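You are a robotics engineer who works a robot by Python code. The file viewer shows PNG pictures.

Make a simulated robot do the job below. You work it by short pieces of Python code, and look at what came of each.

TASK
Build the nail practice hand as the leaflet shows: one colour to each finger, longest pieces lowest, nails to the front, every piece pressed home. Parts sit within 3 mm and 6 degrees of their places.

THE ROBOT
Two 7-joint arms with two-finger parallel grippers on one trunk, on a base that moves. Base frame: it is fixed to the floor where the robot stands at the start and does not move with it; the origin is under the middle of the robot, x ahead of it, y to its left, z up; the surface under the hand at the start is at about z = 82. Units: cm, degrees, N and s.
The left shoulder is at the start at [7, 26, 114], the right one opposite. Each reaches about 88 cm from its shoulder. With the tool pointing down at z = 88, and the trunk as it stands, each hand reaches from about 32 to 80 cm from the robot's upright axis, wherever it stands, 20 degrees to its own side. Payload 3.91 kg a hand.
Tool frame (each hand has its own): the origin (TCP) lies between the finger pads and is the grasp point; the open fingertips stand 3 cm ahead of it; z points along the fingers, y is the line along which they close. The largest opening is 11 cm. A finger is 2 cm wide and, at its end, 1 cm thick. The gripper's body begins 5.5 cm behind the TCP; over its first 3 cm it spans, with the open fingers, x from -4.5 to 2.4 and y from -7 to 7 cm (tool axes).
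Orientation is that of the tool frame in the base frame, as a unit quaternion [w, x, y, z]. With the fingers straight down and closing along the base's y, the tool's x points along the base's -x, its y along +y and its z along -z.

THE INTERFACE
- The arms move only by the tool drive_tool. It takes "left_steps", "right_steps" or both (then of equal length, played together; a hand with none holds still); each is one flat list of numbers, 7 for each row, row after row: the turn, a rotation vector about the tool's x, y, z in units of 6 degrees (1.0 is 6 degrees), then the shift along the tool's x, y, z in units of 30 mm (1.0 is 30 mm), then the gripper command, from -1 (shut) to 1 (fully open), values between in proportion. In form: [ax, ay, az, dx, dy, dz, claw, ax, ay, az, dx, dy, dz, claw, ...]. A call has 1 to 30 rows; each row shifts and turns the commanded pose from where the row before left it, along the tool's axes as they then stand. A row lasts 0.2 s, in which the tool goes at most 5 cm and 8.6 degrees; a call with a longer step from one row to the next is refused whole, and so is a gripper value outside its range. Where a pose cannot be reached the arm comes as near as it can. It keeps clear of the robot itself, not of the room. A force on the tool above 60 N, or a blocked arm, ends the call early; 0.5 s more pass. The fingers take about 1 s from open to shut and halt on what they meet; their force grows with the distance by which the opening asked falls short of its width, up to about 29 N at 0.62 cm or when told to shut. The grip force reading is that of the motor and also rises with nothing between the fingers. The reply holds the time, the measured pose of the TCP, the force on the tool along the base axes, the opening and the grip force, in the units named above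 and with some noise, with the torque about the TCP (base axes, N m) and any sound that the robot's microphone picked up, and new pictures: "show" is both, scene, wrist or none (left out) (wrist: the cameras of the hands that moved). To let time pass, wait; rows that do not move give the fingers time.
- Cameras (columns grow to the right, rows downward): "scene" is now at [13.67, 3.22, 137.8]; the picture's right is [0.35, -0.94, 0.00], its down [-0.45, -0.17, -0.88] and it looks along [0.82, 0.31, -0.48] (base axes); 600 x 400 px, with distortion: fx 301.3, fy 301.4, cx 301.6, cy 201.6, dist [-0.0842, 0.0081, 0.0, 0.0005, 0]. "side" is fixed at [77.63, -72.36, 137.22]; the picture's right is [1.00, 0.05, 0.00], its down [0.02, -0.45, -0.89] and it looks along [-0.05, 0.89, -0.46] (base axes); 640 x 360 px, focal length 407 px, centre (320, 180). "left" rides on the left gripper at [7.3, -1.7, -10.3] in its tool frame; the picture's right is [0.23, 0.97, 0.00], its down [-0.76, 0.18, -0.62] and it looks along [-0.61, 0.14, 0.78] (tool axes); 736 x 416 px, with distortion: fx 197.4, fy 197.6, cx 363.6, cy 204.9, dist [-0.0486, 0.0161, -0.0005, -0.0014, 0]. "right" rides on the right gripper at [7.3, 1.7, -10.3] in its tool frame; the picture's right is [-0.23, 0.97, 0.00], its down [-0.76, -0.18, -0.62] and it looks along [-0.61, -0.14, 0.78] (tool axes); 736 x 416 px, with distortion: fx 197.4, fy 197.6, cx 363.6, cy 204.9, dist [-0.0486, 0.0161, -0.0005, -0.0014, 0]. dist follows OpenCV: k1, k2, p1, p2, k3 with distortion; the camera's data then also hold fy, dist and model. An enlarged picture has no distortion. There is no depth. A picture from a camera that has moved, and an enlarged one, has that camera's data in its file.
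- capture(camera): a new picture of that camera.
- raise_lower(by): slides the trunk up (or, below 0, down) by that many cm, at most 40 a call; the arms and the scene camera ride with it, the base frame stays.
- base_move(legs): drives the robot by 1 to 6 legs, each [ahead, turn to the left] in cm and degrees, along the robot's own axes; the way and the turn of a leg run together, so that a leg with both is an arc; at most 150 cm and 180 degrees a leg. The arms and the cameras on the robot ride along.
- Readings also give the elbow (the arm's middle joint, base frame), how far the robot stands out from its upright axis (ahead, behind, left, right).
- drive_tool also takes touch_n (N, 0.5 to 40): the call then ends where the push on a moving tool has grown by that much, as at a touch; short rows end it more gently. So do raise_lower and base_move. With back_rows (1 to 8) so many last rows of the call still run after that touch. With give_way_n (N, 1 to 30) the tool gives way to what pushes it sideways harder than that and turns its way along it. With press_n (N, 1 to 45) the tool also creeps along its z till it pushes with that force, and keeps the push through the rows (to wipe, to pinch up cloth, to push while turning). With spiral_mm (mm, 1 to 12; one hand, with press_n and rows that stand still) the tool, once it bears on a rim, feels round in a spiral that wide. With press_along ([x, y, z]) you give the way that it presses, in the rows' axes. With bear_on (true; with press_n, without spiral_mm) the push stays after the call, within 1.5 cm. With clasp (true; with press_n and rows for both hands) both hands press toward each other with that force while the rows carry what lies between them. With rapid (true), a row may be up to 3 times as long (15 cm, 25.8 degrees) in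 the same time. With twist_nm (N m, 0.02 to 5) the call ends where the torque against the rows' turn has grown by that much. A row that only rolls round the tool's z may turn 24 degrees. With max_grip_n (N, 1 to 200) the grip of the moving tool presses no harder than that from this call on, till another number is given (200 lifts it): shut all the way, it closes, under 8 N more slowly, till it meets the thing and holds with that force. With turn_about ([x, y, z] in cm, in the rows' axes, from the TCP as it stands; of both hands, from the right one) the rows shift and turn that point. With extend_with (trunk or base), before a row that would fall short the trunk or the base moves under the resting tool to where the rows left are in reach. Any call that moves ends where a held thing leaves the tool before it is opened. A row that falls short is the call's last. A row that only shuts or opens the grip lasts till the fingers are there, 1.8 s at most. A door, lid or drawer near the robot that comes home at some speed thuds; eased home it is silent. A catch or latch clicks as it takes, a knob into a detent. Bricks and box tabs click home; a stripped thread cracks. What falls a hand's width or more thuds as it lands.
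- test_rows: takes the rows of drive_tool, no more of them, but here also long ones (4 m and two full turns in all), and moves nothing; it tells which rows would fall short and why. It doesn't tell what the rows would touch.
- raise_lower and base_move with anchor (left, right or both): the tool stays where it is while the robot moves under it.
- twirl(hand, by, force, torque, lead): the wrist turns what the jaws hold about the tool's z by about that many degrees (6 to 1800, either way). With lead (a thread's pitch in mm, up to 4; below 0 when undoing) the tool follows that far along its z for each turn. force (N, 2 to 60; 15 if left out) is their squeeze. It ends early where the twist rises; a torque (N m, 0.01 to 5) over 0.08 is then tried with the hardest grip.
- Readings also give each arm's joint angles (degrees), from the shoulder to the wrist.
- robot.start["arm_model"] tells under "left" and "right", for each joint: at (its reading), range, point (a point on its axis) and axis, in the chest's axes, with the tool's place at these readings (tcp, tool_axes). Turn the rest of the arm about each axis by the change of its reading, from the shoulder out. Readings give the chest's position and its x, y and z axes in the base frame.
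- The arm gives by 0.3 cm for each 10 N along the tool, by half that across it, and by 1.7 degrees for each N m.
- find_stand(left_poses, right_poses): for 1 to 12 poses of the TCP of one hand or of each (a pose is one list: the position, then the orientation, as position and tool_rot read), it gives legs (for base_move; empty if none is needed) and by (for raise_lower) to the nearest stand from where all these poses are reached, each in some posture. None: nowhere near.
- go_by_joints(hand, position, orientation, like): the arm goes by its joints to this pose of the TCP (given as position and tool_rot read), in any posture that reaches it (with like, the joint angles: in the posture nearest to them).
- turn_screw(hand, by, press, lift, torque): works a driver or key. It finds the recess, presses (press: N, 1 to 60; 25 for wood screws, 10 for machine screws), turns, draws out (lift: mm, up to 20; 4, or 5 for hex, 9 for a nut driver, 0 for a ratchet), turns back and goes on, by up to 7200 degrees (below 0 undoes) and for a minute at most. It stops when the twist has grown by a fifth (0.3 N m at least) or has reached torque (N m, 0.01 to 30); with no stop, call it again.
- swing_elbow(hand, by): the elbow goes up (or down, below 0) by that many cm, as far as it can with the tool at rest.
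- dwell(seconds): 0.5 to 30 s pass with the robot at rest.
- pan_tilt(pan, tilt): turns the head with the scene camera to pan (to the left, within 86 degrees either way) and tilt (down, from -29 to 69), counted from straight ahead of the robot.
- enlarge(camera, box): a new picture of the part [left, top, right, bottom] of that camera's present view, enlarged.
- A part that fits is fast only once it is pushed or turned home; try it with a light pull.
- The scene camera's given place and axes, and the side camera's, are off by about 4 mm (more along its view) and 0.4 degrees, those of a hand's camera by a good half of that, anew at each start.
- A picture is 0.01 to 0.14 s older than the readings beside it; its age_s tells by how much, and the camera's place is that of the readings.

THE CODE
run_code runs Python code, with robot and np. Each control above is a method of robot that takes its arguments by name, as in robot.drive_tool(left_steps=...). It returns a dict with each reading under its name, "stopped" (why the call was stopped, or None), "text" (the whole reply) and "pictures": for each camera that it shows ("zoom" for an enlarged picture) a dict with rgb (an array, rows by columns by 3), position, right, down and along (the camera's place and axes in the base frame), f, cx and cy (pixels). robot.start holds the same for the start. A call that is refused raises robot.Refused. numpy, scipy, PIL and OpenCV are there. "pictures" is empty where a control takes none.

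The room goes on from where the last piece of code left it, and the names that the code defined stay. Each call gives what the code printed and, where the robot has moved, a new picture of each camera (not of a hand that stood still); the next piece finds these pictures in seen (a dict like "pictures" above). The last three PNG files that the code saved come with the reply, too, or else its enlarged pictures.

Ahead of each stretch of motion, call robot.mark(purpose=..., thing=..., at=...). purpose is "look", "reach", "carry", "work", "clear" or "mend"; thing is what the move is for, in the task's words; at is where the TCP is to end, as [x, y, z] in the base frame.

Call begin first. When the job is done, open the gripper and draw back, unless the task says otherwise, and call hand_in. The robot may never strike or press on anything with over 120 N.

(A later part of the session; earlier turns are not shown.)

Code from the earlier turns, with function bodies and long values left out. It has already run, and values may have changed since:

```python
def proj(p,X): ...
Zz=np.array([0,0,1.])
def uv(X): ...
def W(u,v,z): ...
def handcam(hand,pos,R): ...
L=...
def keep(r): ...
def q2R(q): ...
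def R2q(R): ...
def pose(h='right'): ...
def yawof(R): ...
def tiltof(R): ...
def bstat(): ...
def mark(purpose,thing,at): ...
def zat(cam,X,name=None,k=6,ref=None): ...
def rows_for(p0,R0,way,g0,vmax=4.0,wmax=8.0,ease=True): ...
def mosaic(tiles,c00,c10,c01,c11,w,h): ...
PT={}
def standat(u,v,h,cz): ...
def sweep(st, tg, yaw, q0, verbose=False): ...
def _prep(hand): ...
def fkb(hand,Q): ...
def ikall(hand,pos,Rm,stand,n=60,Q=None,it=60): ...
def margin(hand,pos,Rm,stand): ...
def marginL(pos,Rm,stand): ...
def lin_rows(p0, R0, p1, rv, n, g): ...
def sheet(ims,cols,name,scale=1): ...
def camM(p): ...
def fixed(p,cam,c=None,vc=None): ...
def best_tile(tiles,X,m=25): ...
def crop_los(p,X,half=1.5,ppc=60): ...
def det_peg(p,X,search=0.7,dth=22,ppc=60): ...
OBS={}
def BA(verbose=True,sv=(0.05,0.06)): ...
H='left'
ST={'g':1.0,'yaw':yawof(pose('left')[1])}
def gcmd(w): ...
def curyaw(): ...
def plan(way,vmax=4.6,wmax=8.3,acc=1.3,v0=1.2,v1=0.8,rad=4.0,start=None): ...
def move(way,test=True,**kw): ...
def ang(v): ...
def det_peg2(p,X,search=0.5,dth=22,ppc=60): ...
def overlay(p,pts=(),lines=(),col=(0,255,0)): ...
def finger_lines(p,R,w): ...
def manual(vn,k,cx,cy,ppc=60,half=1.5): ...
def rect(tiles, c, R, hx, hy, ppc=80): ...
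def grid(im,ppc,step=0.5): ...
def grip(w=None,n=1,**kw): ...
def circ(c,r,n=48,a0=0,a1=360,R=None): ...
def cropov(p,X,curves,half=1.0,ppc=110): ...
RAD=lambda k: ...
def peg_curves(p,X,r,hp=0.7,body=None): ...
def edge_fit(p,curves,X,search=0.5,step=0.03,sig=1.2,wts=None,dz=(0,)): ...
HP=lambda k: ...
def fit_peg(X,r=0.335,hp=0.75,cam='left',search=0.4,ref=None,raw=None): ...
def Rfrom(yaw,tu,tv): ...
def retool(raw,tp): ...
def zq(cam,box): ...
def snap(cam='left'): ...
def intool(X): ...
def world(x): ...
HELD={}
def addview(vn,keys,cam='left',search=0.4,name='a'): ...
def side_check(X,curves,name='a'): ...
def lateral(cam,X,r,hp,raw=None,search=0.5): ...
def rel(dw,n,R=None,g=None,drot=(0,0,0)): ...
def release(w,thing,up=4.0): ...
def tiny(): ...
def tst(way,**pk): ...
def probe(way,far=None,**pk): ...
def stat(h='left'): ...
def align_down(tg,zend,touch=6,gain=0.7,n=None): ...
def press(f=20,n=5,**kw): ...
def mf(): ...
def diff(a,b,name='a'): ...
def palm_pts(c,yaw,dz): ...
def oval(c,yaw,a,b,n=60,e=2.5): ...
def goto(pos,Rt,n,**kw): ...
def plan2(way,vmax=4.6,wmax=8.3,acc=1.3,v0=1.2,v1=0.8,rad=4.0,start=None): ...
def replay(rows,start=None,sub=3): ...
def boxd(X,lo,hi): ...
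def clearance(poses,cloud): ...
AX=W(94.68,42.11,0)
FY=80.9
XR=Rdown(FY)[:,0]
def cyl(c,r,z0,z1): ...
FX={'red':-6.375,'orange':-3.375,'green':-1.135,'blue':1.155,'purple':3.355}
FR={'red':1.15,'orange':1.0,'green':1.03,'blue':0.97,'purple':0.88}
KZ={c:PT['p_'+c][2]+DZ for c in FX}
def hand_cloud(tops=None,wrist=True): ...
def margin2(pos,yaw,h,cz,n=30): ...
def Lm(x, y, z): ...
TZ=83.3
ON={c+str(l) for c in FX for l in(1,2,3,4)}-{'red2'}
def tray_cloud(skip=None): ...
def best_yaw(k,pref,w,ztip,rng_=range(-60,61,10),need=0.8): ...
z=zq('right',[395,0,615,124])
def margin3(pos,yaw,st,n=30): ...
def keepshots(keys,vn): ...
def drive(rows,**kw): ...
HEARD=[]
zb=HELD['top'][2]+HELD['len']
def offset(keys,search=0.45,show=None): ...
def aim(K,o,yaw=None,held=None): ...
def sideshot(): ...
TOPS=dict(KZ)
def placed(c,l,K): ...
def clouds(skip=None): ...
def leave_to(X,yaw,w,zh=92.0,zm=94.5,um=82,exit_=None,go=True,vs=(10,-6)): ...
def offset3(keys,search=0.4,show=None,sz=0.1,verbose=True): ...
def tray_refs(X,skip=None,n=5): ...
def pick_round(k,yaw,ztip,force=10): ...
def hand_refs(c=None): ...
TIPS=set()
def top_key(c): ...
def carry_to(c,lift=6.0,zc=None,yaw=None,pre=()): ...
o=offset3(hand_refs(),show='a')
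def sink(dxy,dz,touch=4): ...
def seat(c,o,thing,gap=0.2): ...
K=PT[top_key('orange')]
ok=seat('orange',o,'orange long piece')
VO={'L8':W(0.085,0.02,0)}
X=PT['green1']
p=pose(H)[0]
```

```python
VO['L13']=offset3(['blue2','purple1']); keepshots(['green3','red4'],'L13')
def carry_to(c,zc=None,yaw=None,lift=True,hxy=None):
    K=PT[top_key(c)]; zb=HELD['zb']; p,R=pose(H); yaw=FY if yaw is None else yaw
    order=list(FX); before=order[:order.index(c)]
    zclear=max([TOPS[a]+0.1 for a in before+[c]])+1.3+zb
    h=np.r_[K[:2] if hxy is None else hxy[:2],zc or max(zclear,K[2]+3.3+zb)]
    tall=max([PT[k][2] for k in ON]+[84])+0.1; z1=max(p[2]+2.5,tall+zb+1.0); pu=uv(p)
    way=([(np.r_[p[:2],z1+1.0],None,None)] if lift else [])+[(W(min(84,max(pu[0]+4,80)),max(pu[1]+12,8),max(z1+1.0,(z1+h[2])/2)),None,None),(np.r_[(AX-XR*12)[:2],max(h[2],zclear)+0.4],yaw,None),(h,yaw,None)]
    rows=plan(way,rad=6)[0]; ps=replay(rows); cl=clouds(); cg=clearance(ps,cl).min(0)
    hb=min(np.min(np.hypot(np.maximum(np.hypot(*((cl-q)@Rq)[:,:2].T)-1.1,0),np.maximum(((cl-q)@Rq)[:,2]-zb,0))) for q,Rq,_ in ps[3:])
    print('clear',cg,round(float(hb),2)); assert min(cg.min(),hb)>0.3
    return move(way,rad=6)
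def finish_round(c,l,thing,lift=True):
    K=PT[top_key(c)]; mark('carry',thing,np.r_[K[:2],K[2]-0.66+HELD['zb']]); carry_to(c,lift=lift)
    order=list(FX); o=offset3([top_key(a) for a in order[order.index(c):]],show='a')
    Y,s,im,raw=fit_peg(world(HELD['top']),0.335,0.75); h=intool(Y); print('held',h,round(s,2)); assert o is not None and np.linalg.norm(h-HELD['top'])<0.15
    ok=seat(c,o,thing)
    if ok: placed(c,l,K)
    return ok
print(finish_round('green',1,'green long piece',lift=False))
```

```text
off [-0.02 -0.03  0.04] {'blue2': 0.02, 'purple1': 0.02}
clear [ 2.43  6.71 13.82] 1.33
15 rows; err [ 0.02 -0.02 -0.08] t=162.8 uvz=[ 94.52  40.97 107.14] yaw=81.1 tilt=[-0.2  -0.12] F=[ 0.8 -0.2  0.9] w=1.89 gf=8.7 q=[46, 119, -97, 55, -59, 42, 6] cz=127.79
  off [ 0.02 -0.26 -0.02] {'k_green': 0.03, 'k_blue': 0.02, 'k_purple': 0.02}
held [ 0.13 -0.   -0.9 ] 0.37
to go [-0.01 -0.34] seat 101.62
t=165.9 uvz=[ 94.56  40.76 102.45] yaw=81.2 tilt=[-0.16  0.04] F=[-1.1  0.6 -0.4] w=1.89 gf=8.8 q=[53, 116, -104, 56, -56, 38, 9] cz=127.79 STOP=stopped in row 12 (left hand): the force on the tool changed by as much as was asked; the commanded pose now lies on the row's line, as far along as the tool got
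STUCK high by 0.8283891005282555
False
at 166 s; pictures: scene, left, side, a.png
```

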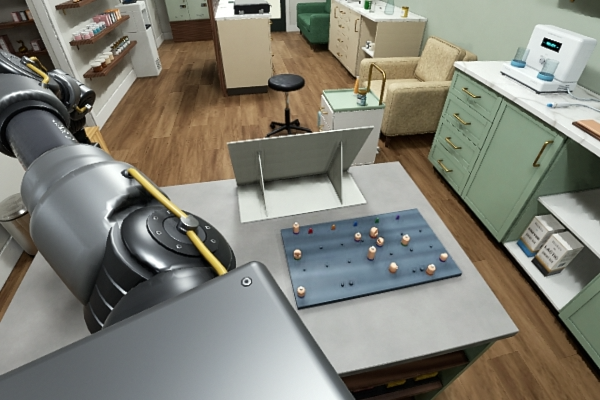

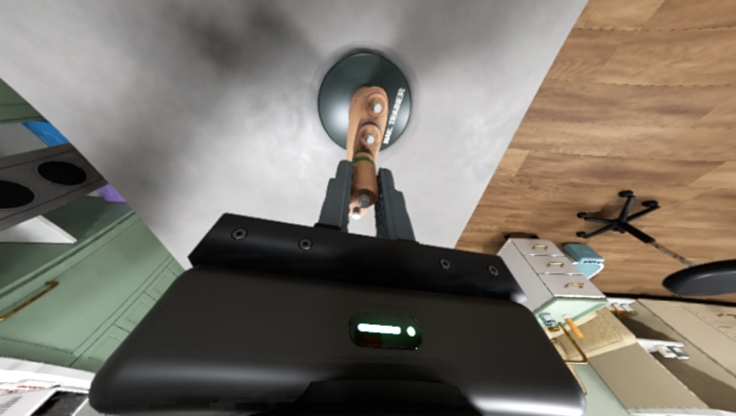

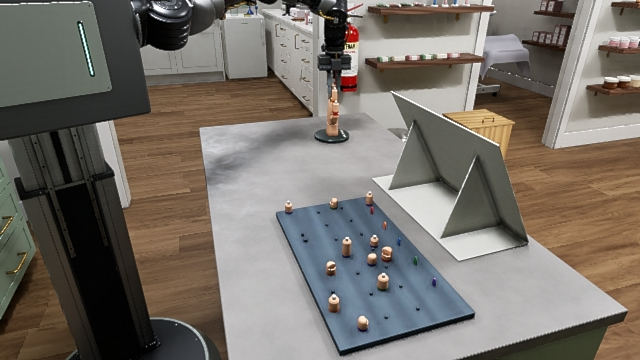

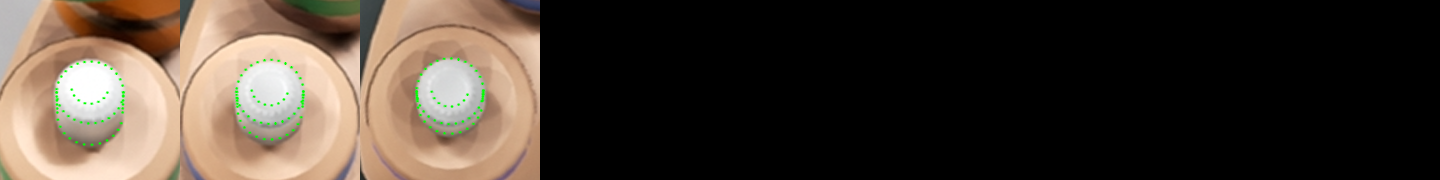

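```python
o=offset3(['k_blue','k_purple','orange_1']); K=PT['k_green']; p,R=pose(H)
Y,s,im,raw=fit_peg(world(HELD['top']),0.335,0.75); h=intool(Y); print('held',h,s,'target in tool',intool(K+o),'zb',HELD['zb'])
def held_overlay(r,name='a'):
    h=HELD['top']; zb=HELD['zb']; p,R=pose(H); z=fixed(zat('left',world([0,0,zb-1.5]),ref=snap('left')),'left')
    L=[circ(world([h[0],h[1],zz]),rr,R=R) for zz,rr in((zb,r),(zb-0.6,r),(h[2]+0.9,r),(h[2]+0.06,0.335))]
    return overlay(z,lines=L)
sheet([held_overlay(1.0),zat('side',K,ref=snap('side'))['rgb']],1,'a',1.5)
```

```text
off [ 0.04 -0.2   0.13] {'k_blue': 0.02, 'k_purple': 0.02, 'orange_1': 0.01}
held [ 0.13  0.   -0.9 ] 0.4185894792890912 target in tool [ 0.03 -0.01  4.12] zb 4.099999999999994
at 166 s; pictures: a.png
```

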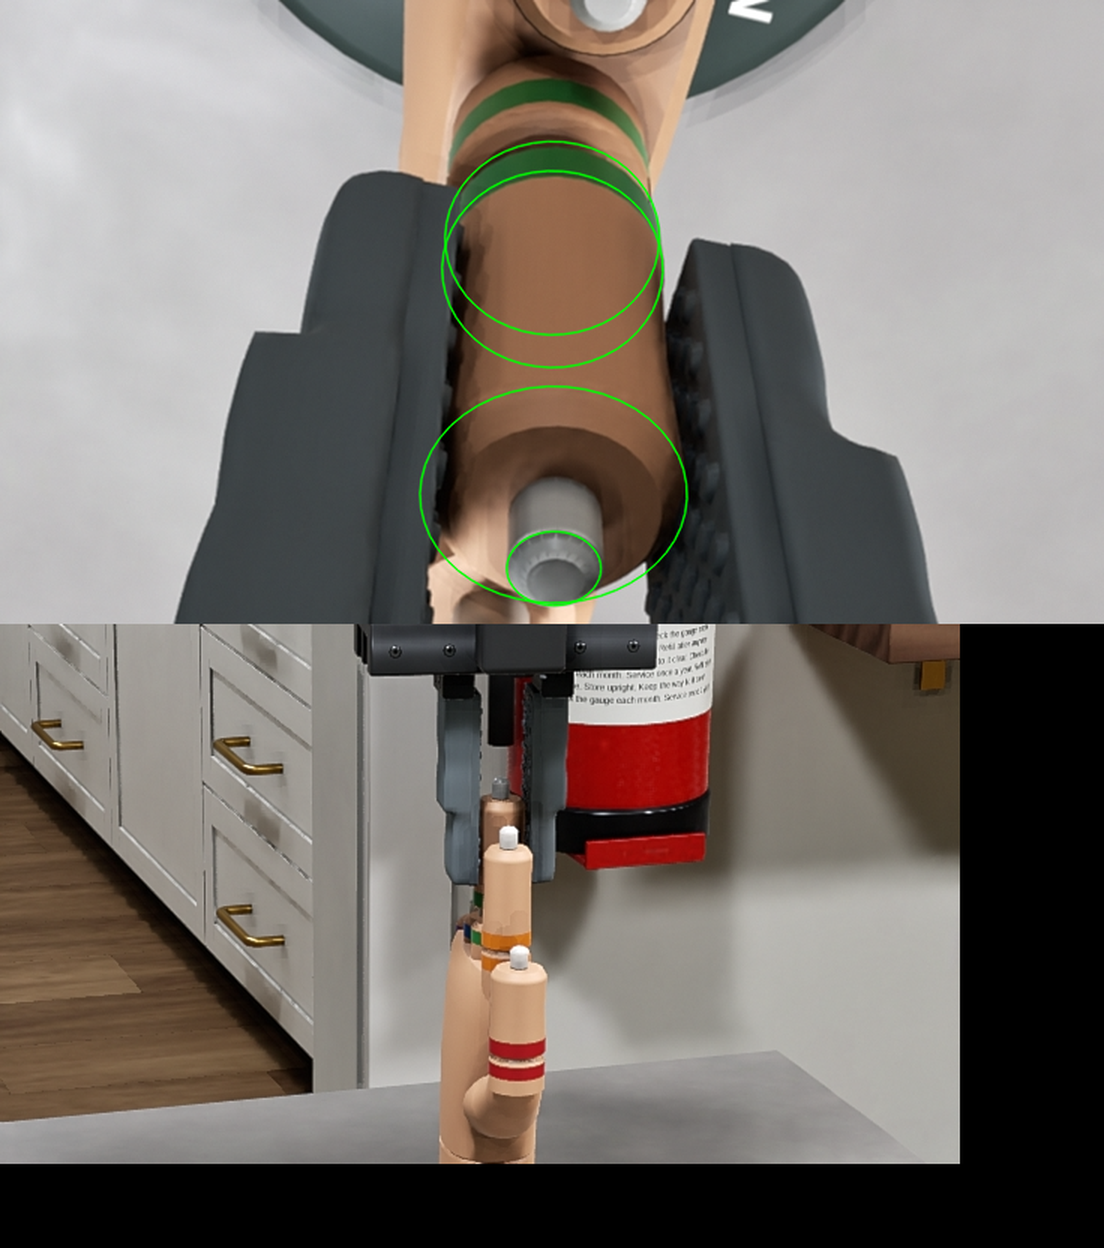

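```python
def sink(dxy,dz,touch=6):
    n=max(3,int(np.ceil(dz/0.48))); R=pose(H)[1]; m=max(1,min(3,n-3)); rows=[]
    if dz<1.2: rows=rel(dxy,1,R)+rel(-Zz*dz,2,R)
    else:
        for i in range(n): rows+=rel((dxy/m if i<m else 0*dxy)-Zz*dz/n,1,R)
    r=drive(rows,touch_n=touch); stat(H); return r
HELD['top']=h
ok=seat('green',o,'green long piece'); print(ok)
if ok: placed('green',1,K)
tiny()
```

```text
to go [-0.03 -0.09] seat 101.77
t=166.9 uvz=[ 94.69  40.67 102.  ] yaw=81.2 tilt=[-0.16  0.04] F=[0.2 0.3 0.4] w=1.89 gf=8.7 q=[54, 116, -105, 56, -56, 38, 9] cz=127.79
  >> ['heard: snap']
t=167.8 uvz=[ 94.43  40.74 101.72] yaw=81.1 tilt=[-0.02  0.26] F=[1.3 0.9 2.7] w=1.89 gf=8.8 q=[55, 116, -105, 56, -55, 38, 9] cz=127.79
z vs seat -0.05 [(167.8, 'heard: snap')]
True
at 168 s; pictures: scene, left, side
```

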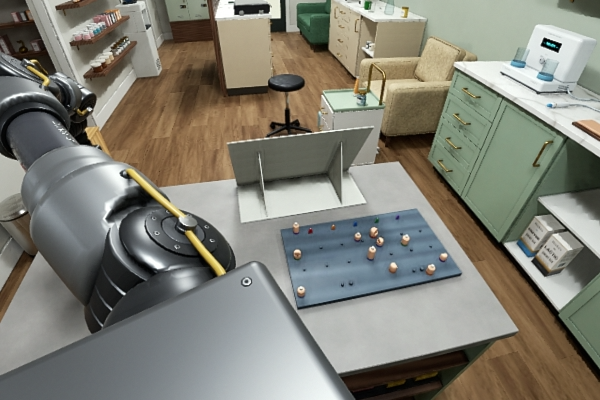

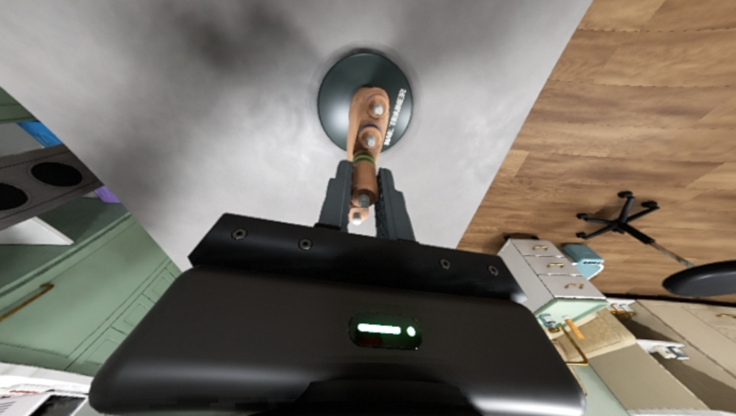

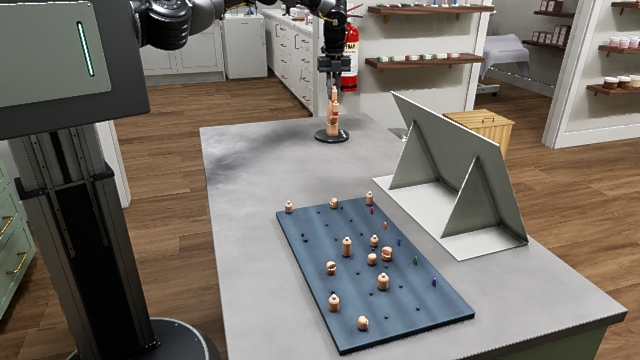

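```python
sh=W(-0.01,-0.18,0); AX=AX+sh
for k in list(PT):
    if k.startswith('k_') or (k.split('_')[0] in FX and '_' in k): PT[k]=PT[k]+sh
for k in list(OBS):
    if k[1].startswith('k_'): OBS.pop(k)
def lower_to(c,o,above=0.45):
    K=PT[top_key(c)]; p,R=pose(H); h=HELD['top']; zb=HELD['zb']
    d=(K+o-(p+R@np.array([h[0],h[1],zb])))*np.array([1,1,0]); dz=p[2]-(K[2]+o[2]+0.09+above+zb)
    fr=[0.3,0.45,0.25] if dz<4 else [0.17,0.33,0.33,0.17]; rows=[]
    for i,f in enumerate(fr): rows+=rel((d if i==0 else 0*d)-Zz*dz*f,1,R)
    drive(rows); print('lowered',uv(d)[:2],round(dz,2))
def finish_round(c,l,thing,lift=True):
    K=PT[top_key(c)]; mark('carry',thing,np.r_[K[:2],K[2]-0.66+HELD['zb']]); carry_to(c,lift=lift)
    order=list(FX); i=order.index(c); o=offset3([top_key(a) for a in order[i:]],show='a')
    Y,s,im,raw=fit_peg(world(HELD['top']),0.335,0.75); h=intool(Y); print('held',h,round(s,2)); assert o is not None and np.linalg.norm(h-HELD['top'])<0.15
    HELD['top']=(h+HELD['top'])/2; lower_to(c,o)
    o2=offset3([top_key(a) for a in order[max(0,i-1):] if a!=c and a not in TIPS],show='b')
    if o2 is None: o2=K*0+(pose(H)[0]+pose(H)[1]@np.r_[HELD['top'][:2],HELD['zb']]-K)*np.array([1,1,0])
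    ok=seat(c,o2,thing)
    if ok: placed(c,l,K)
    return ok
NAME={1:'long piece',2:'middle piece',3:'fingertip',4:'nail'}
def cycle_round(c,l,prev,pref=81):
    k=f'{c}{l}'; thing=f'{c} {NAME[l]}'; w=2*FR[c]+1.6; zt=TZ+(1.1 if l==1 else 0.85)
    y,cl=best_yaw(k,pref,w,zt,need=0.6); print(k,'yaw',y,cl)
    release(4.2,prev); mark('reach',thing,np.r_[PT[k][:2],zt+3])
    leave_to(PT[k],y,w,zh=max(PT[k][2]+4.3,91.3)); pick_round(k,y,zt)
    return finish_round(c,l,thing)
print(cycle_round('blue',1,'green long piece'))
```

```text
blue1 yaw 81 1.5411151421417575
t=169.2 uvz=[ 94.45  40.59 101.7 ] yaw=81.1 tilt=[-0.16  0.04] F=[-0.   0.2  0. ] w=4.2 gf=0.0 q=[54, 116, -105, 56, -55, 38, 9] cz=127.91
clear [1.07 4.63 7.84]
19 rows; err [-0.07 -0.01 -0.2 ] t=173.5 uvz=[ 73.76 -29.12  92.1 ] yaw=81.1 tilt=[0.14 0.21] F=[-0.2 -0.9 -0.1] w=3.62 gf=0.1 q=[87, 49, -105, 89, -73, -2, 99] cz=127.94
  off [ 0.07 -0.13  0.06] {'blue1': 0.01, 'purple2': 0.01}
3 rows; err [-0.02  0.06  0.08] t=174.6 uvz=[ 73.87 -29.18  87.54] yaw=81.0 tilt=[ 0.02 -0.26] F=[-0.3 -0.8 -0.7] w=3.62 gf=0.0 q=[82, 48, -105, 84, -68, -4, 96] cz=127.94
t=176.4 uvz=[ 73.9  -29.19  87.54] yaw=80.7 tilt=[ 0.16 -0.04] F=[ 0.4 -1.1 -0.2] w=1.74 gf=8.8 q=[82, 48, -105, 84, -68, -4, 96] cz=127.94
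held [ 0.04  0.02 -0.6 ] 0.43
clear [ 1.38  7.44 12.38] 1.33
21 rows; err [-0.    0.04 -0.51] t=181.4 uvz=[ 94.85  43.11 107.53] yaw=81.1 tilt=[-0.2  -0.12] F=[ 0.1  0.4 -0.6] w=1.74 gf=9.0 q=[45, 117, -101, 48, -59, 48, 3] cz=128.03
  off [ 0.03 -0.09 -0.04] {'k_blue': 0.03, 'k_purple': 0.03}
held [ 0.05  0.   -0.6 ] 0.36
lowered [ 0.02 -0.16] 5.13
  off [-0.07 -0.1  -0.07] {'green_1': 0.02, 'k_purple': 0.02}
to go [-0.03 -0.01] seat 101.17
t=183.8 uvz=[ 94.94  43.   101.42] yaw=81.2 tilt=[-0.2  -0.12] F=[ 0.5  0.3 -0.2] w=1.74 gf=7.8 q=[57, 114, -111, 48, -55, 43, 5] cz=128.03
  >> ['heard: snap']
t=184.7 uvz=[ 94.84  43.06 101.31] yaw=81.4 tilt=[0. 0.] F=[1.4 1.1 8.4] w=1.74 gf=8.9 q=[57, 114, -112, 48, -54, 43, 6] cz=127.92
z vs seat 0.14 [(184.7, 'heard: snap')]
True
at 185 s; pictures: scene, left, side, a.png, b.png
```

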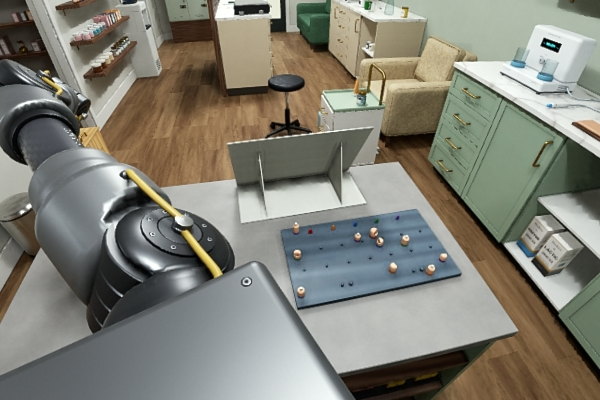

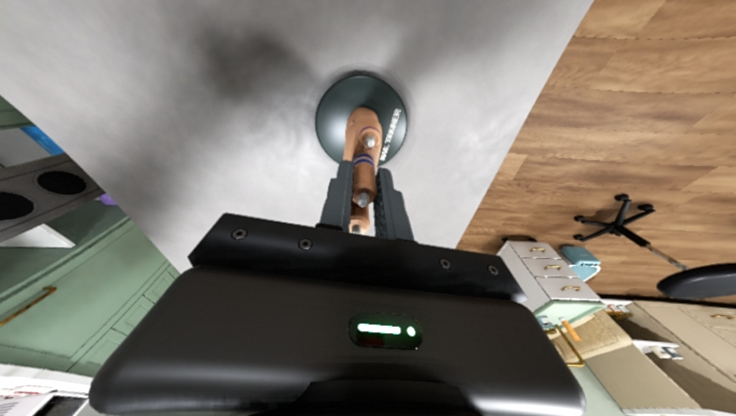

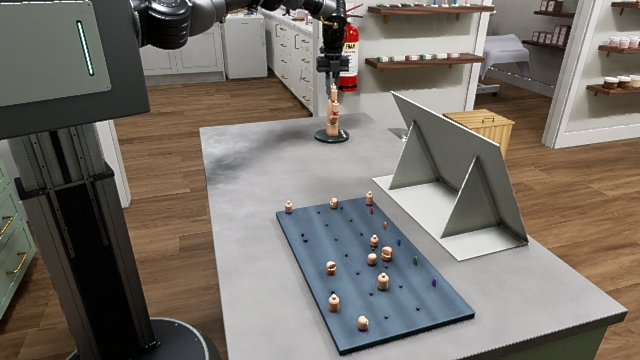

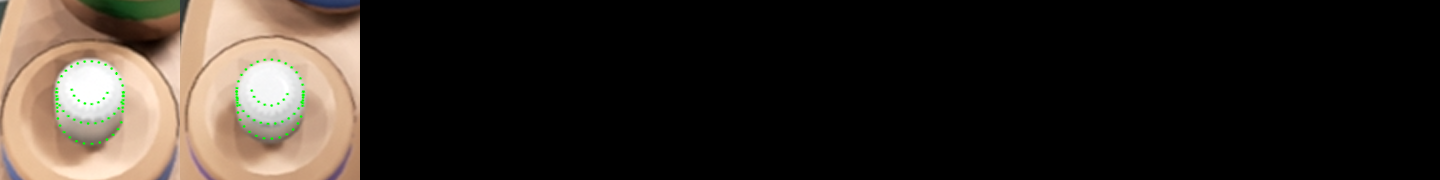

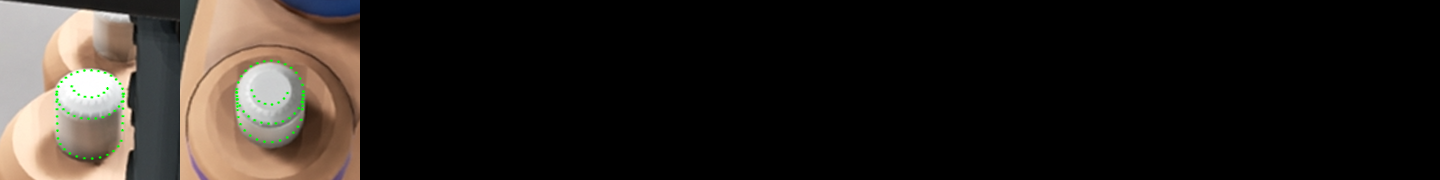

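```python
print(cycle_round('purple',1,'blue long piece'))
```

```text
purple1 yaw 81 3.0196210873042477
t=185.9 uvz=[ 94.84  42.99 101.13] yaw=81.4 tilt=[0. 0.] F=[-0.8 -0.2  0.3] w=4.15 gf=0.2 q=[57, 114, -112, 48, -54, 42, 6] cz=128.01
clear [1.07 4.05 7.33]
15 rows; err [-0.52  0.04  0.04] t=190.0 uvz=[ 86.49 -10.62  91.56] yaw=80.8 tilt=[-0.45 -0.13] F=[-0.   0.4  1.2] w=3.89 gf=0.1 q=[68, 77, -83, 90, -76, -4, 71] cz=128.29
  off [ 0.03  0.06 -0.03] {'purple1': 0.02, 'blue2': 0.02}
3 rows; err [ 0.05  0.01 -0.01] t=191.1 uvz=[ 87.09 -10.58  87.36] yaw=80.7 tilt=[ 0.02 -0.26] F=[ 0.3 -0.5  0.4] w=3.38 gf=0.0 q=[63, 75, -84, 85, -69, -5, 68] cz=128.29
t=193.1 uvz=[ 87.19 -10.64  87.37] yaw=80.7 tilt=[-0.14 -0.21] F=[ 0.2 -0.4  0.3] w=1.62 gf=8.6 q=[63, 75, -84, 85, -69, -5, 68] cz=128.29
held [-0.13  0.02  0.19] 0.41
clear [ 2.48  4.66 10.43] 1.38
17 rows; err [-0.29 -0.01  0.35] t=196.8 uvz=[ 94.92  45.23 108.39] yaw=81.0 tilt=[0.26 0.02] F=[ 0.5  0.3 -0.5] w=1.62 gf=8.3 q=[45, 116, -106, 44, -56, 53, 2] cz=128.01
  off [ 0.07 -0.01  0.  ] {'k_purple': 0.0}
held [-0.11  0.01  0.19] 0.37
lowered [0.34 0.13] 6.65
  off [ 0.    0.16 -0.  ] {'blue_1': 0.0}
to go [-0.09  0.08] seat 100.54
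t=199.5 uvz=[ 95.19  45.48 101.06] yaw=81.1 tilt=[ 0.41 -0.02] F=[-0.4 -1.3 -0.6] w=1.62 gf=8.2 q=[59, 111, -120, 41, -50, 49, 5] cz=127.94 STOP=stopped in row 3 (left hand): the force on the tool changed by as much as was asked; the commanded pose now lies on the row's line, as far along as the tool got
STUCK high by 0.52005089509953
False
at 200 s; pictures: scene, left, side, a.png, b.png
```

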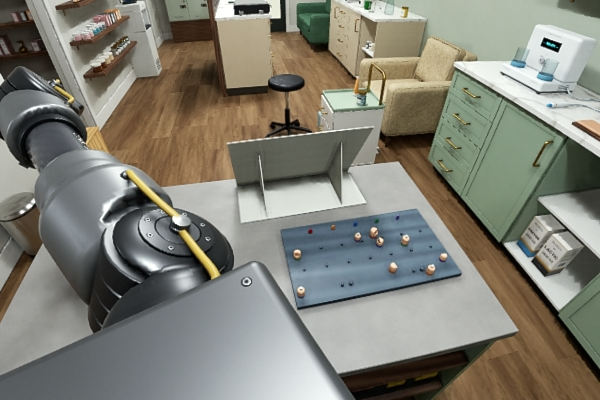

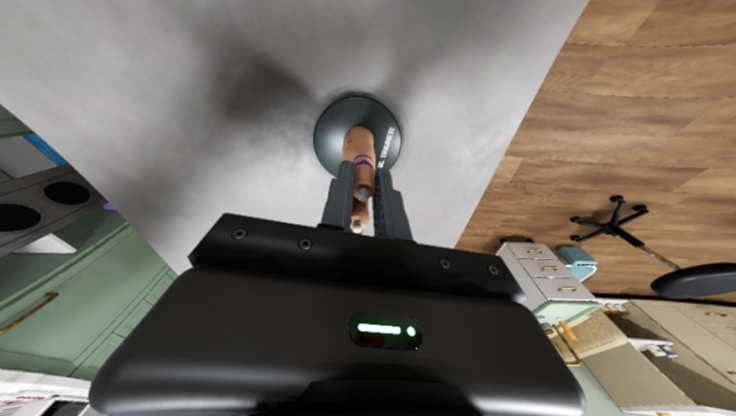

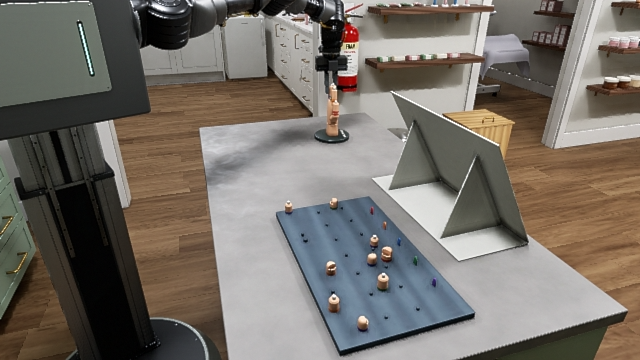

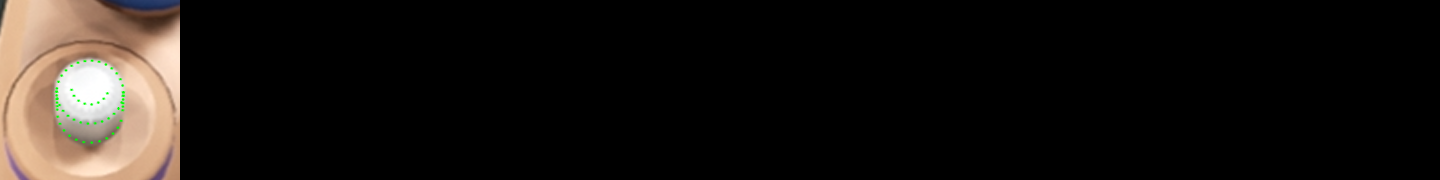

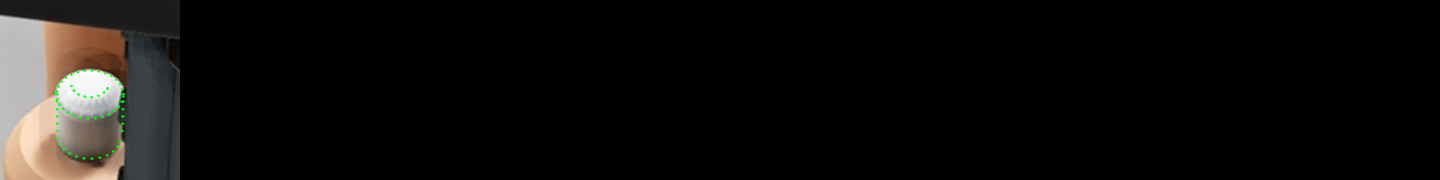

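```python
K=PT['k_purple']; o=offset3(['blue_1']); print(intool(K+o),HELD)
Y,s,im,raw=fit_peg(world(HELD['top']),0.335,0.75); print(intool(Y),s)
h=HELD['top']; zb=HELD['zb']; p,R=pose(H); z=fixed(zat('left',world([0,0,zb]),ref=snap('left')),'left')
L=[circ(world([h[0],h[1],zz]),0.83,R=R) for zz in (zb-0.55,)]+[circ(K+o-Zz*dz,0.83) for dz in(1.0,1.45)]
sheet([z['rgb'][60:330,200:540],overlay(z,lines=L)[60:330,200:540]],2,'a',2.2)
```

```text
no references
Traceback (most recent call last):
  File "code89", line 1, in <module>
    K=PT['k_purple']; o=offset3(['blue_1']); print(intool(K+o),HELD)
                                                          ~^~
TypeError: unsupported operand type(s) for +: 'float' and 'NoneType'
at 200 s; pictures: 592_zoom.png
```

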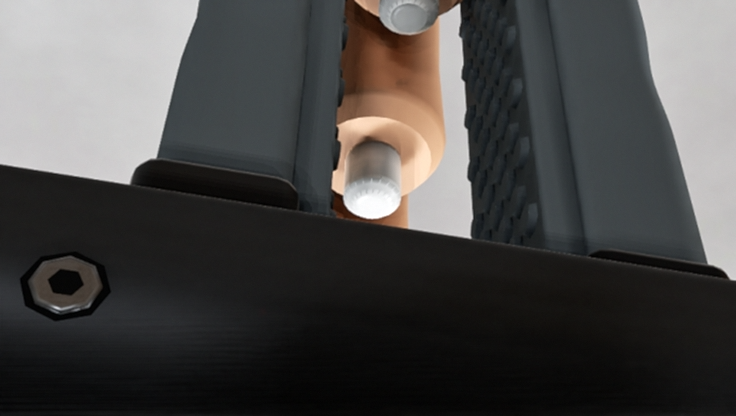

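```python
Y,s,im,raw=fit_peg(PT['blue_1'],0.335,0.75,search=0.7); o=Y-PT['blue_1']; print(uv(o),s,intool(K+o),HELD['top'],HELD['zb'])
Y,s,im2,raw=fit_peg(world(HELD['top']),0.335,0.75); print(intool(Y),s)
h=HELD['top']; zb=HELD['zb']; p,R=pose(H); z=fixed(zat('left',world([0,0,zb]),ref=snap('left')),'left')
L=[circ(world([h[0],h[1],zz]),0.83,R=R) for zz in (zb-0.55,)]+[circ(K+o-Zz*dz,0.83) for dz in(1.0,1.45)]
sheet([z['rgb'][60:330,200:540],overlay(z,lines=L)[60:330,200:540],im],3,'a',1.7)
```

```text
[0.05 0.2  0.  ] 0.2766726726776114 [-0.02  0.04  3.96] [-0.12  0.01  0.19] 4.099999999999994
[-0.11  0.01  0.19] 0.3808721948766559
at 200 s; pictures: a.png
```

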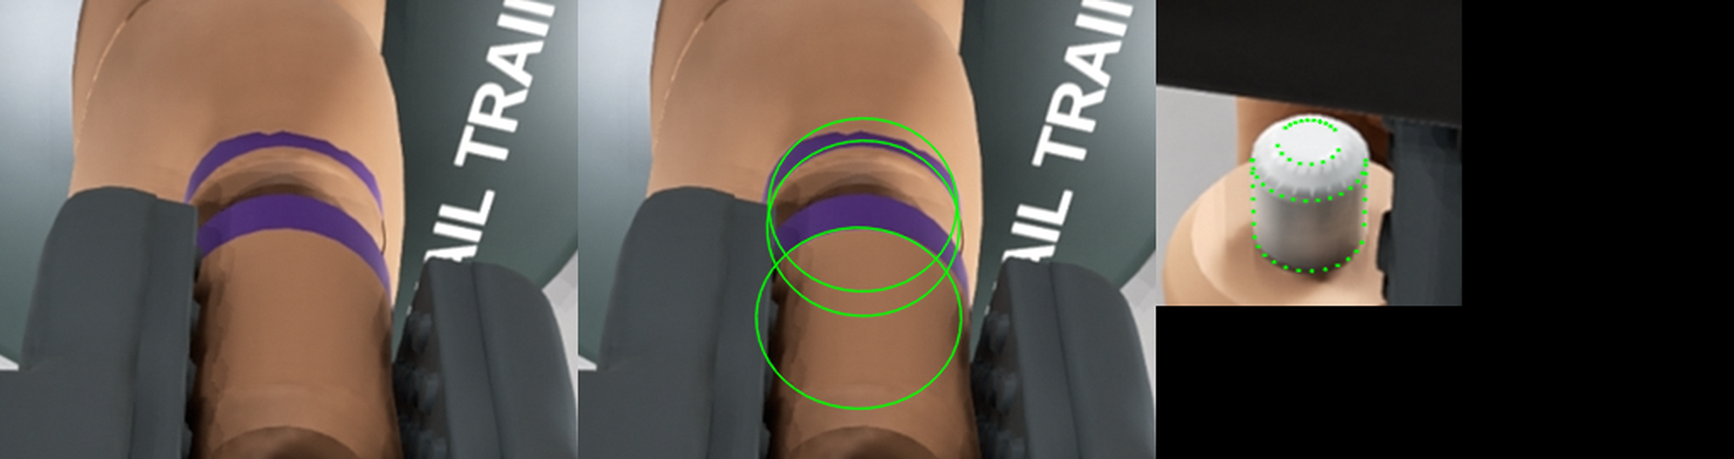

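```python
n0=len(HEARD); z0=pose(H)[0][2]
r=sink(-0.09*XR,0.5)
if not r['stopped']:
    for f in(5,8):
        if len(HEARD)>n0: break
        press(f,3)
print(HEARD[n0:],pose(H)[0][2]-z0); tiny()
if len(HEARD)>n0: placed('purple',1,K)
```

```text
t=200.5 uvz=[ 95.27  45.41 100.58] yaw=81.1 tilt=[ 0.41 -0.02] F=[-0.1  0.4 -0.7] w=1.62 gf=7.8 q=[60, 111, -121, 41, -50, 48, 5] cz=127.95
  >> ['heard: snap']
t=201.3 uvz=[ 95.08  45.38 100.56] yaw=81.1 tilt=[0.45 0.13] F=[1.1 0.6 5.1] w=1.63 gf=8.1 q=[61, 111, -122, 41, -49, 49, 5] cz=128.05
[(201.3, 'heard: snap')] -0.5
at 201 s; pictures: scene, left, side
```

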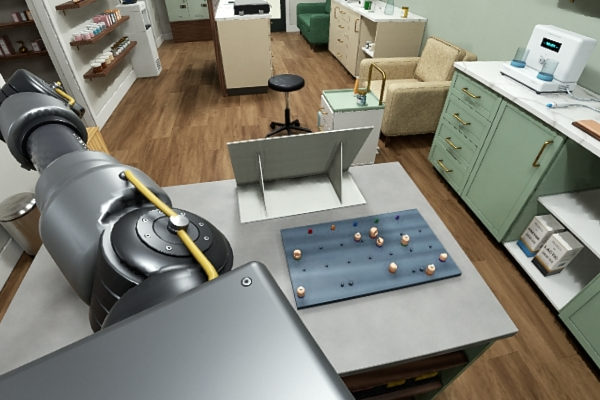

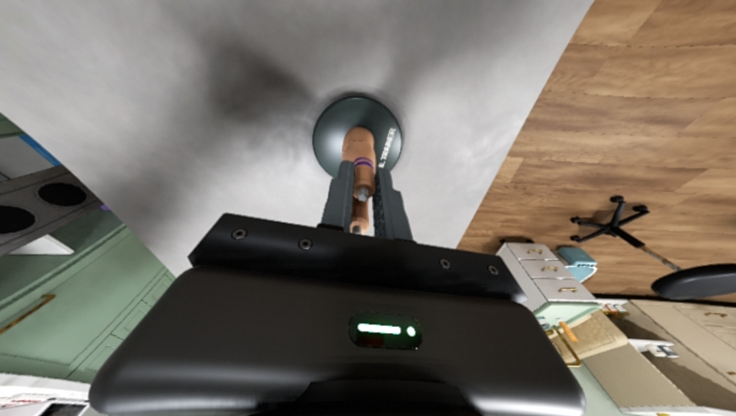

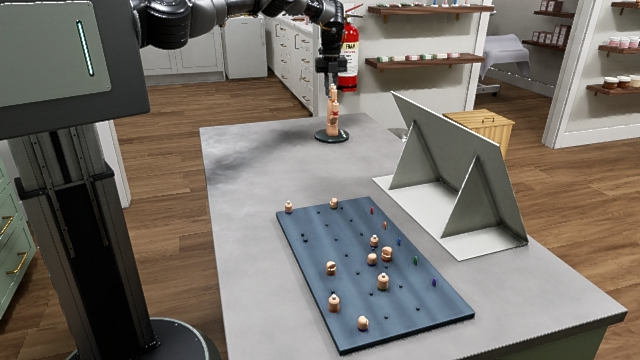

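```python
def offset3(keys,search=0.45,show=None,prior=None,verbose=True):
    ref=snap('left'); cp=ref['left']['position']; dd=(cp-ref['left']['stated'][0])/2
    mu,sg=prior if prior else (np.array([0,0,dd[2]]),np.array([5,5,0.07]))
    A=np.diag(1/np.array(sg)**2); b=A@mu; rays=[]; ims=[]
    for k in keys:
        a,b_=proj(ref['left'],PT[k])
        if (PT[k]-cp)@ref['left']['along']<2 or not(10<a<726 and 12<b_<260): continue
        Y,s,im,raw=fit_peg(PT[k],0.335,0.75,search=search,ref=ref); ims.append(im)
        if s<0.27: continue
        o=fixed(raw,'left')['position']; d=(Y-o)/np.linalg.norm(Y-o); Mx=np.eye(3)-np.outer(d,d); A+=Mx/0.03**2; b+=Mx@(o-PT[k])/0.03**2; rays.append((k,o,Mx))
    if show and ims: sheet(ims,8,show)
    if not rays and not prior: print('  no references'); return None
    o3=np.linalg.solve(A,b); res={k:round(float(np.linalg.norm(Mx@(PT[k]+o3-o))),2) for k,o,Mx in rays}
    if verbose: print('  off',uv(o3),res)
    return o3
def dead(K,above=0.45):
    p,R=pose(H); return (p+R@np.r_[HELD['top'][:2],HELD['zb']]-Zz*(above+0.09)-K,(0.05,0.05,0.07))
def finish_round(c,l,thing,lift=True):
    K=PT[top_key(c)]; mark('carry',thing,np.r_[K[:2],K[2]-0.66+HELD['zb']]); carry_to(c,lift=lift)
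    order=list(FX); i=order.index(c); o=offset3([top_key(a) for a in order[i:]],show='a')
    Y,s,im,raw=fit_peg(world(HELD['top']),0.335,0.75); h=intool(Y); print('held',h,round(s,2)); assert o is not None and np.linalg.norm(h-HELD['top'])<0.15
    HELD['top']=(h+HELD['top'])/2; lower_to(c,o)
    o2=offset3([top_key(a) for a in order[max(0,i-1):] if a!=c and a not in TIPS],prior=dead(K))
    ok=seat(c,o2,thing)
    if ok: placed(c,l,K)
    return ok
print(cycle_round('orange',2,'purple long piece'))
```

```text
orange2 yaw 71 0.8791067184662991
t=202.6 uvz=[ 95.22  45.45 100.41] yaw=81.1 tilt=[0.26 0.02] F=[ 0.3 -0.1 -0.6] w=4.24 gf=0.0 q=[61, 111, -122, 41, -50, 49, 5] cz=127.97
clear [0.98 3.31 6.65]
23 rows; err [-0.2   0.07 -0.23] t=207.5 uvz=[ 66.02 -42.97  91.07] yaw=70.9 tilt=[-0.15  0.31] F=[-0.3  1.  -0.4] w=3.57 gf=0.0 q=[88, 23, -111, 62, -70, 8, 90] cz=127.62
  off [-0.02 -0.09  0.1 ] {'orange2': 0.01, 'green2': 0.02}
3 rows; err [ 0.12  0.07 -0.15] t=208.6 uvz=[ 66.32 -43.06  87.1 ] yaw=70.9 tilt=[ 0.41 -0.06] F=[ 0.3  0.9 -0.5] w=3.57 gf=0.2 q=[84, 22, -112, 57, -66, 7, 87] cz=127.63
t=210.4 uvz=[ 66.34 -43.14  87.19] yaw=70.9 tilt=[ 0.41 -0.06] F=[ 0.7  0.7 -0.9] w=1.82 gf=8.0 q=[84, 21, -112, 56, -67, 8, 87] cz=127.62
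held [0.07 0.03 0.66] 0.42
clear [ 1.2   7.41 10.7 ] 2.4
Traceback (most recent call last):
  File "code87", line 28, in cycle_round
    return finish_round(c,l,thing)
  File "code92", line 19, in finish_round
    K=PT[top_key(c)]; mark('carry',thing,np.r_[K[:2],K[2]-0.66+HELD['zb']]); carry_to(c,lift=lift)
                                                                             ~~~~~~~~^^^^^^^^^^^^^
  File "code84", line 12, in carry_to
    return move(way,rad=6)
  File "code24", line 46, in move
    if 'every row is in reach' not in t: raise RuntimeError(t)
                                         ^^^^^^^^^^^^^^^^^^^^^
RuntimeError: left hand would fall short: row 12, 13, 14, 15, 16, 17, 18, 19, 20, 21, 22, 23 (row 12: joint 5 at its end (1 is at the shoulder); short by 4.4 cm and 1.0 degrees; another posture of the arm reaches the last pose; with extend_with the robot looks for a place from which the rows are in reach)
at 210 s; pictures: scene, left, side, 607_zoom.png, 609_zoom.png, 614_zoom.png
```

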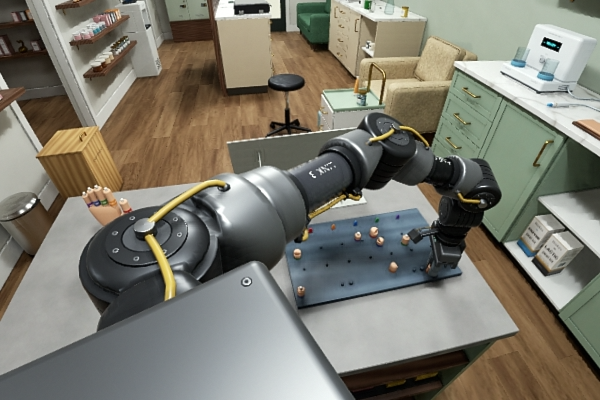

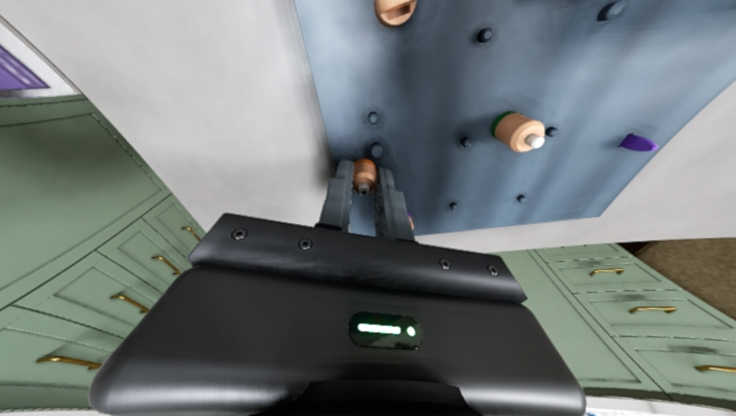

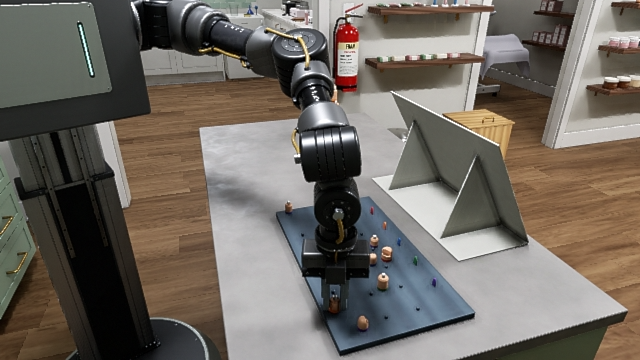

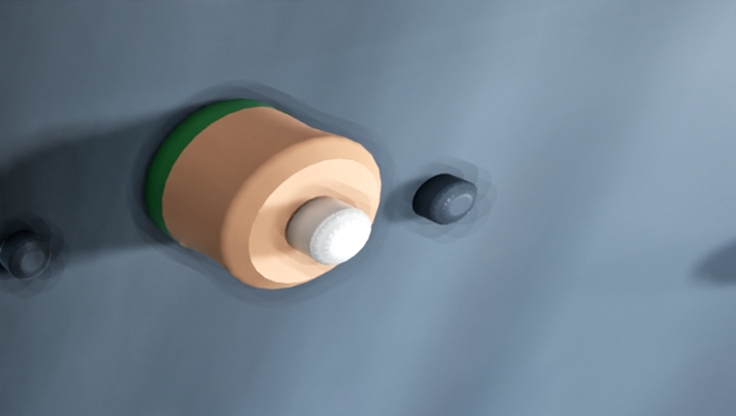

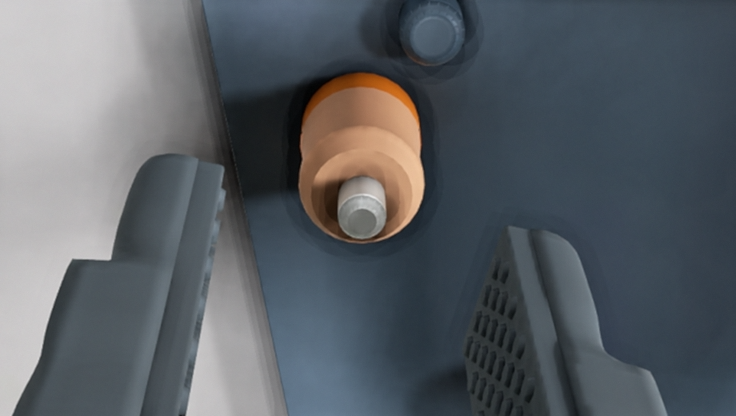

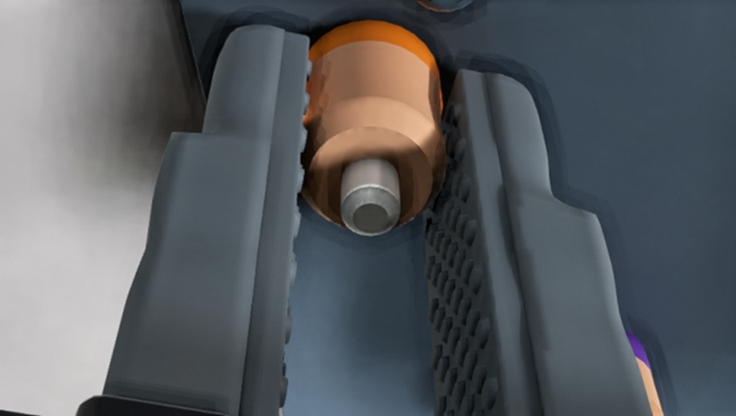

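```python
def carry_to(c,zc=None,yaw=None,lift=True,hxy=None,rheld=1.1):
    K=PT[top_key(c)]; zb=HELD['zb']; p,R=pose(H); yaw=FY if yaw is None else yaw
    order=list(FX); before=order[:order.index(c)]
    zclear=max([TOPS[a]+0.1 for a in before+[c]])+1.3+zb
    h=np.r_[K[:2] if hxy is None else hxy[:2],zc or max(zclear,K[2]+3.3+zb)]
    tall=max([PT[k][2] for k in ON]+[84])+0.1; z1=max(p[2]+2.5,tall+zb+1.0); pu=uv(p); cl=clouds()
    for um,vm,dz in [(82,2,3),(83,4,1.5),(84,8,1),(85,12,0.5),(80,12,0.5),(86,16,0)]:
        way=([(np.r_[p[:2],z1+1.0],None,None)] if lift else [])+[(W(max(um,min(pu[0],85)),max(pu[1]+12,vm),z1+1.0+dz),None,None),(np.r_[(AX-XR*12)[:2],max(h[2],zclear)+0.4],yaw,None),(h,yaw,None)]
        rows=plan(way,rad=6)[0]; ps=replay(rows); cg=clearance(ps,cl).min(0)
        hb=min(np.min(np.hypot(np.maximum(np.hypot(*((cl-q)@Rq)[:,:2].T)-rheld,0),np.maximum(((cl-q)@Rq)[:,2]-zb,0))) for q,Rq,_ in ps[3:])
        # also test the way down to the seat
        t=robot.test_rows(left_steps=rows[:203]+([0,0,0,0,0,float((h[2]-K[2]-zb+0.7)/3),rows[-1]] if len(rows)<=203 else []))['text']
        if 'every' in t and min(cg.min(),hb)>0.3: break
        print('no',um,vm,dz,t[:110],cg,hb)
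    else: raise RuntimeError('no carry path')
    print('clear',cg,round(float(hb),2))
    return move(way,rad=6,test=False)
print(finish_round('orange',2,'orange middle piece'))
```

```text
clear [ 1.2   6.58 10.7 ] 2.39
23 rows; err [-0.28  0.04 -0.23] t=215.5 uvz=[ 93.85  38.64 108.64] yaw=80.8 tilt=[-0.24 -0.27] F=[-0.6  0.4 -1.7] w=1.82 gf=8.5 q=[45, 122, -90, 61, -64, 38, 8] cz=127.92
  off [-0.14  0.07  0.02] {'orange_1': 0.03, 'green_1': 0.02, 'blue_1': 0.02, 'purple_1': 0.03}
held [0.05 0.02 0.66] 0.32
lowered [ 0.12 -0.01] 2.51
  off [ 0.04 -0.03  0.05] {'green_1': 0.03, 'blue_1': 0.02, 'purple_1': 0.01}
to go [0.06 0.  ] seat 104.96
t=217.6 uvz=[ 94.1   38.54 105.26] yaw=80.8 tilt=[-0.35 -0.07] F=[ 0.3 -0.   0.1] w=1.82 gf=8.5 q=[50, 120, -95, 61, -61, 35, 9] cz=127.92
  >> ['heard: snap']
t=218.5 uvz=[ 94.07  38.49 104.94] yaw=80.8 tilt=[-0.1  -0.06] F=[ 0.9 -0.1  4.2] w=1.82 gf=7.9 q=[51, 119, -96, 61, -61, 35, 9] cz=127.9
z vs seat -0.02 [(218.5, 'heard: snap')]
True
at 219 s; pictures: scene, left, side, a.png
```

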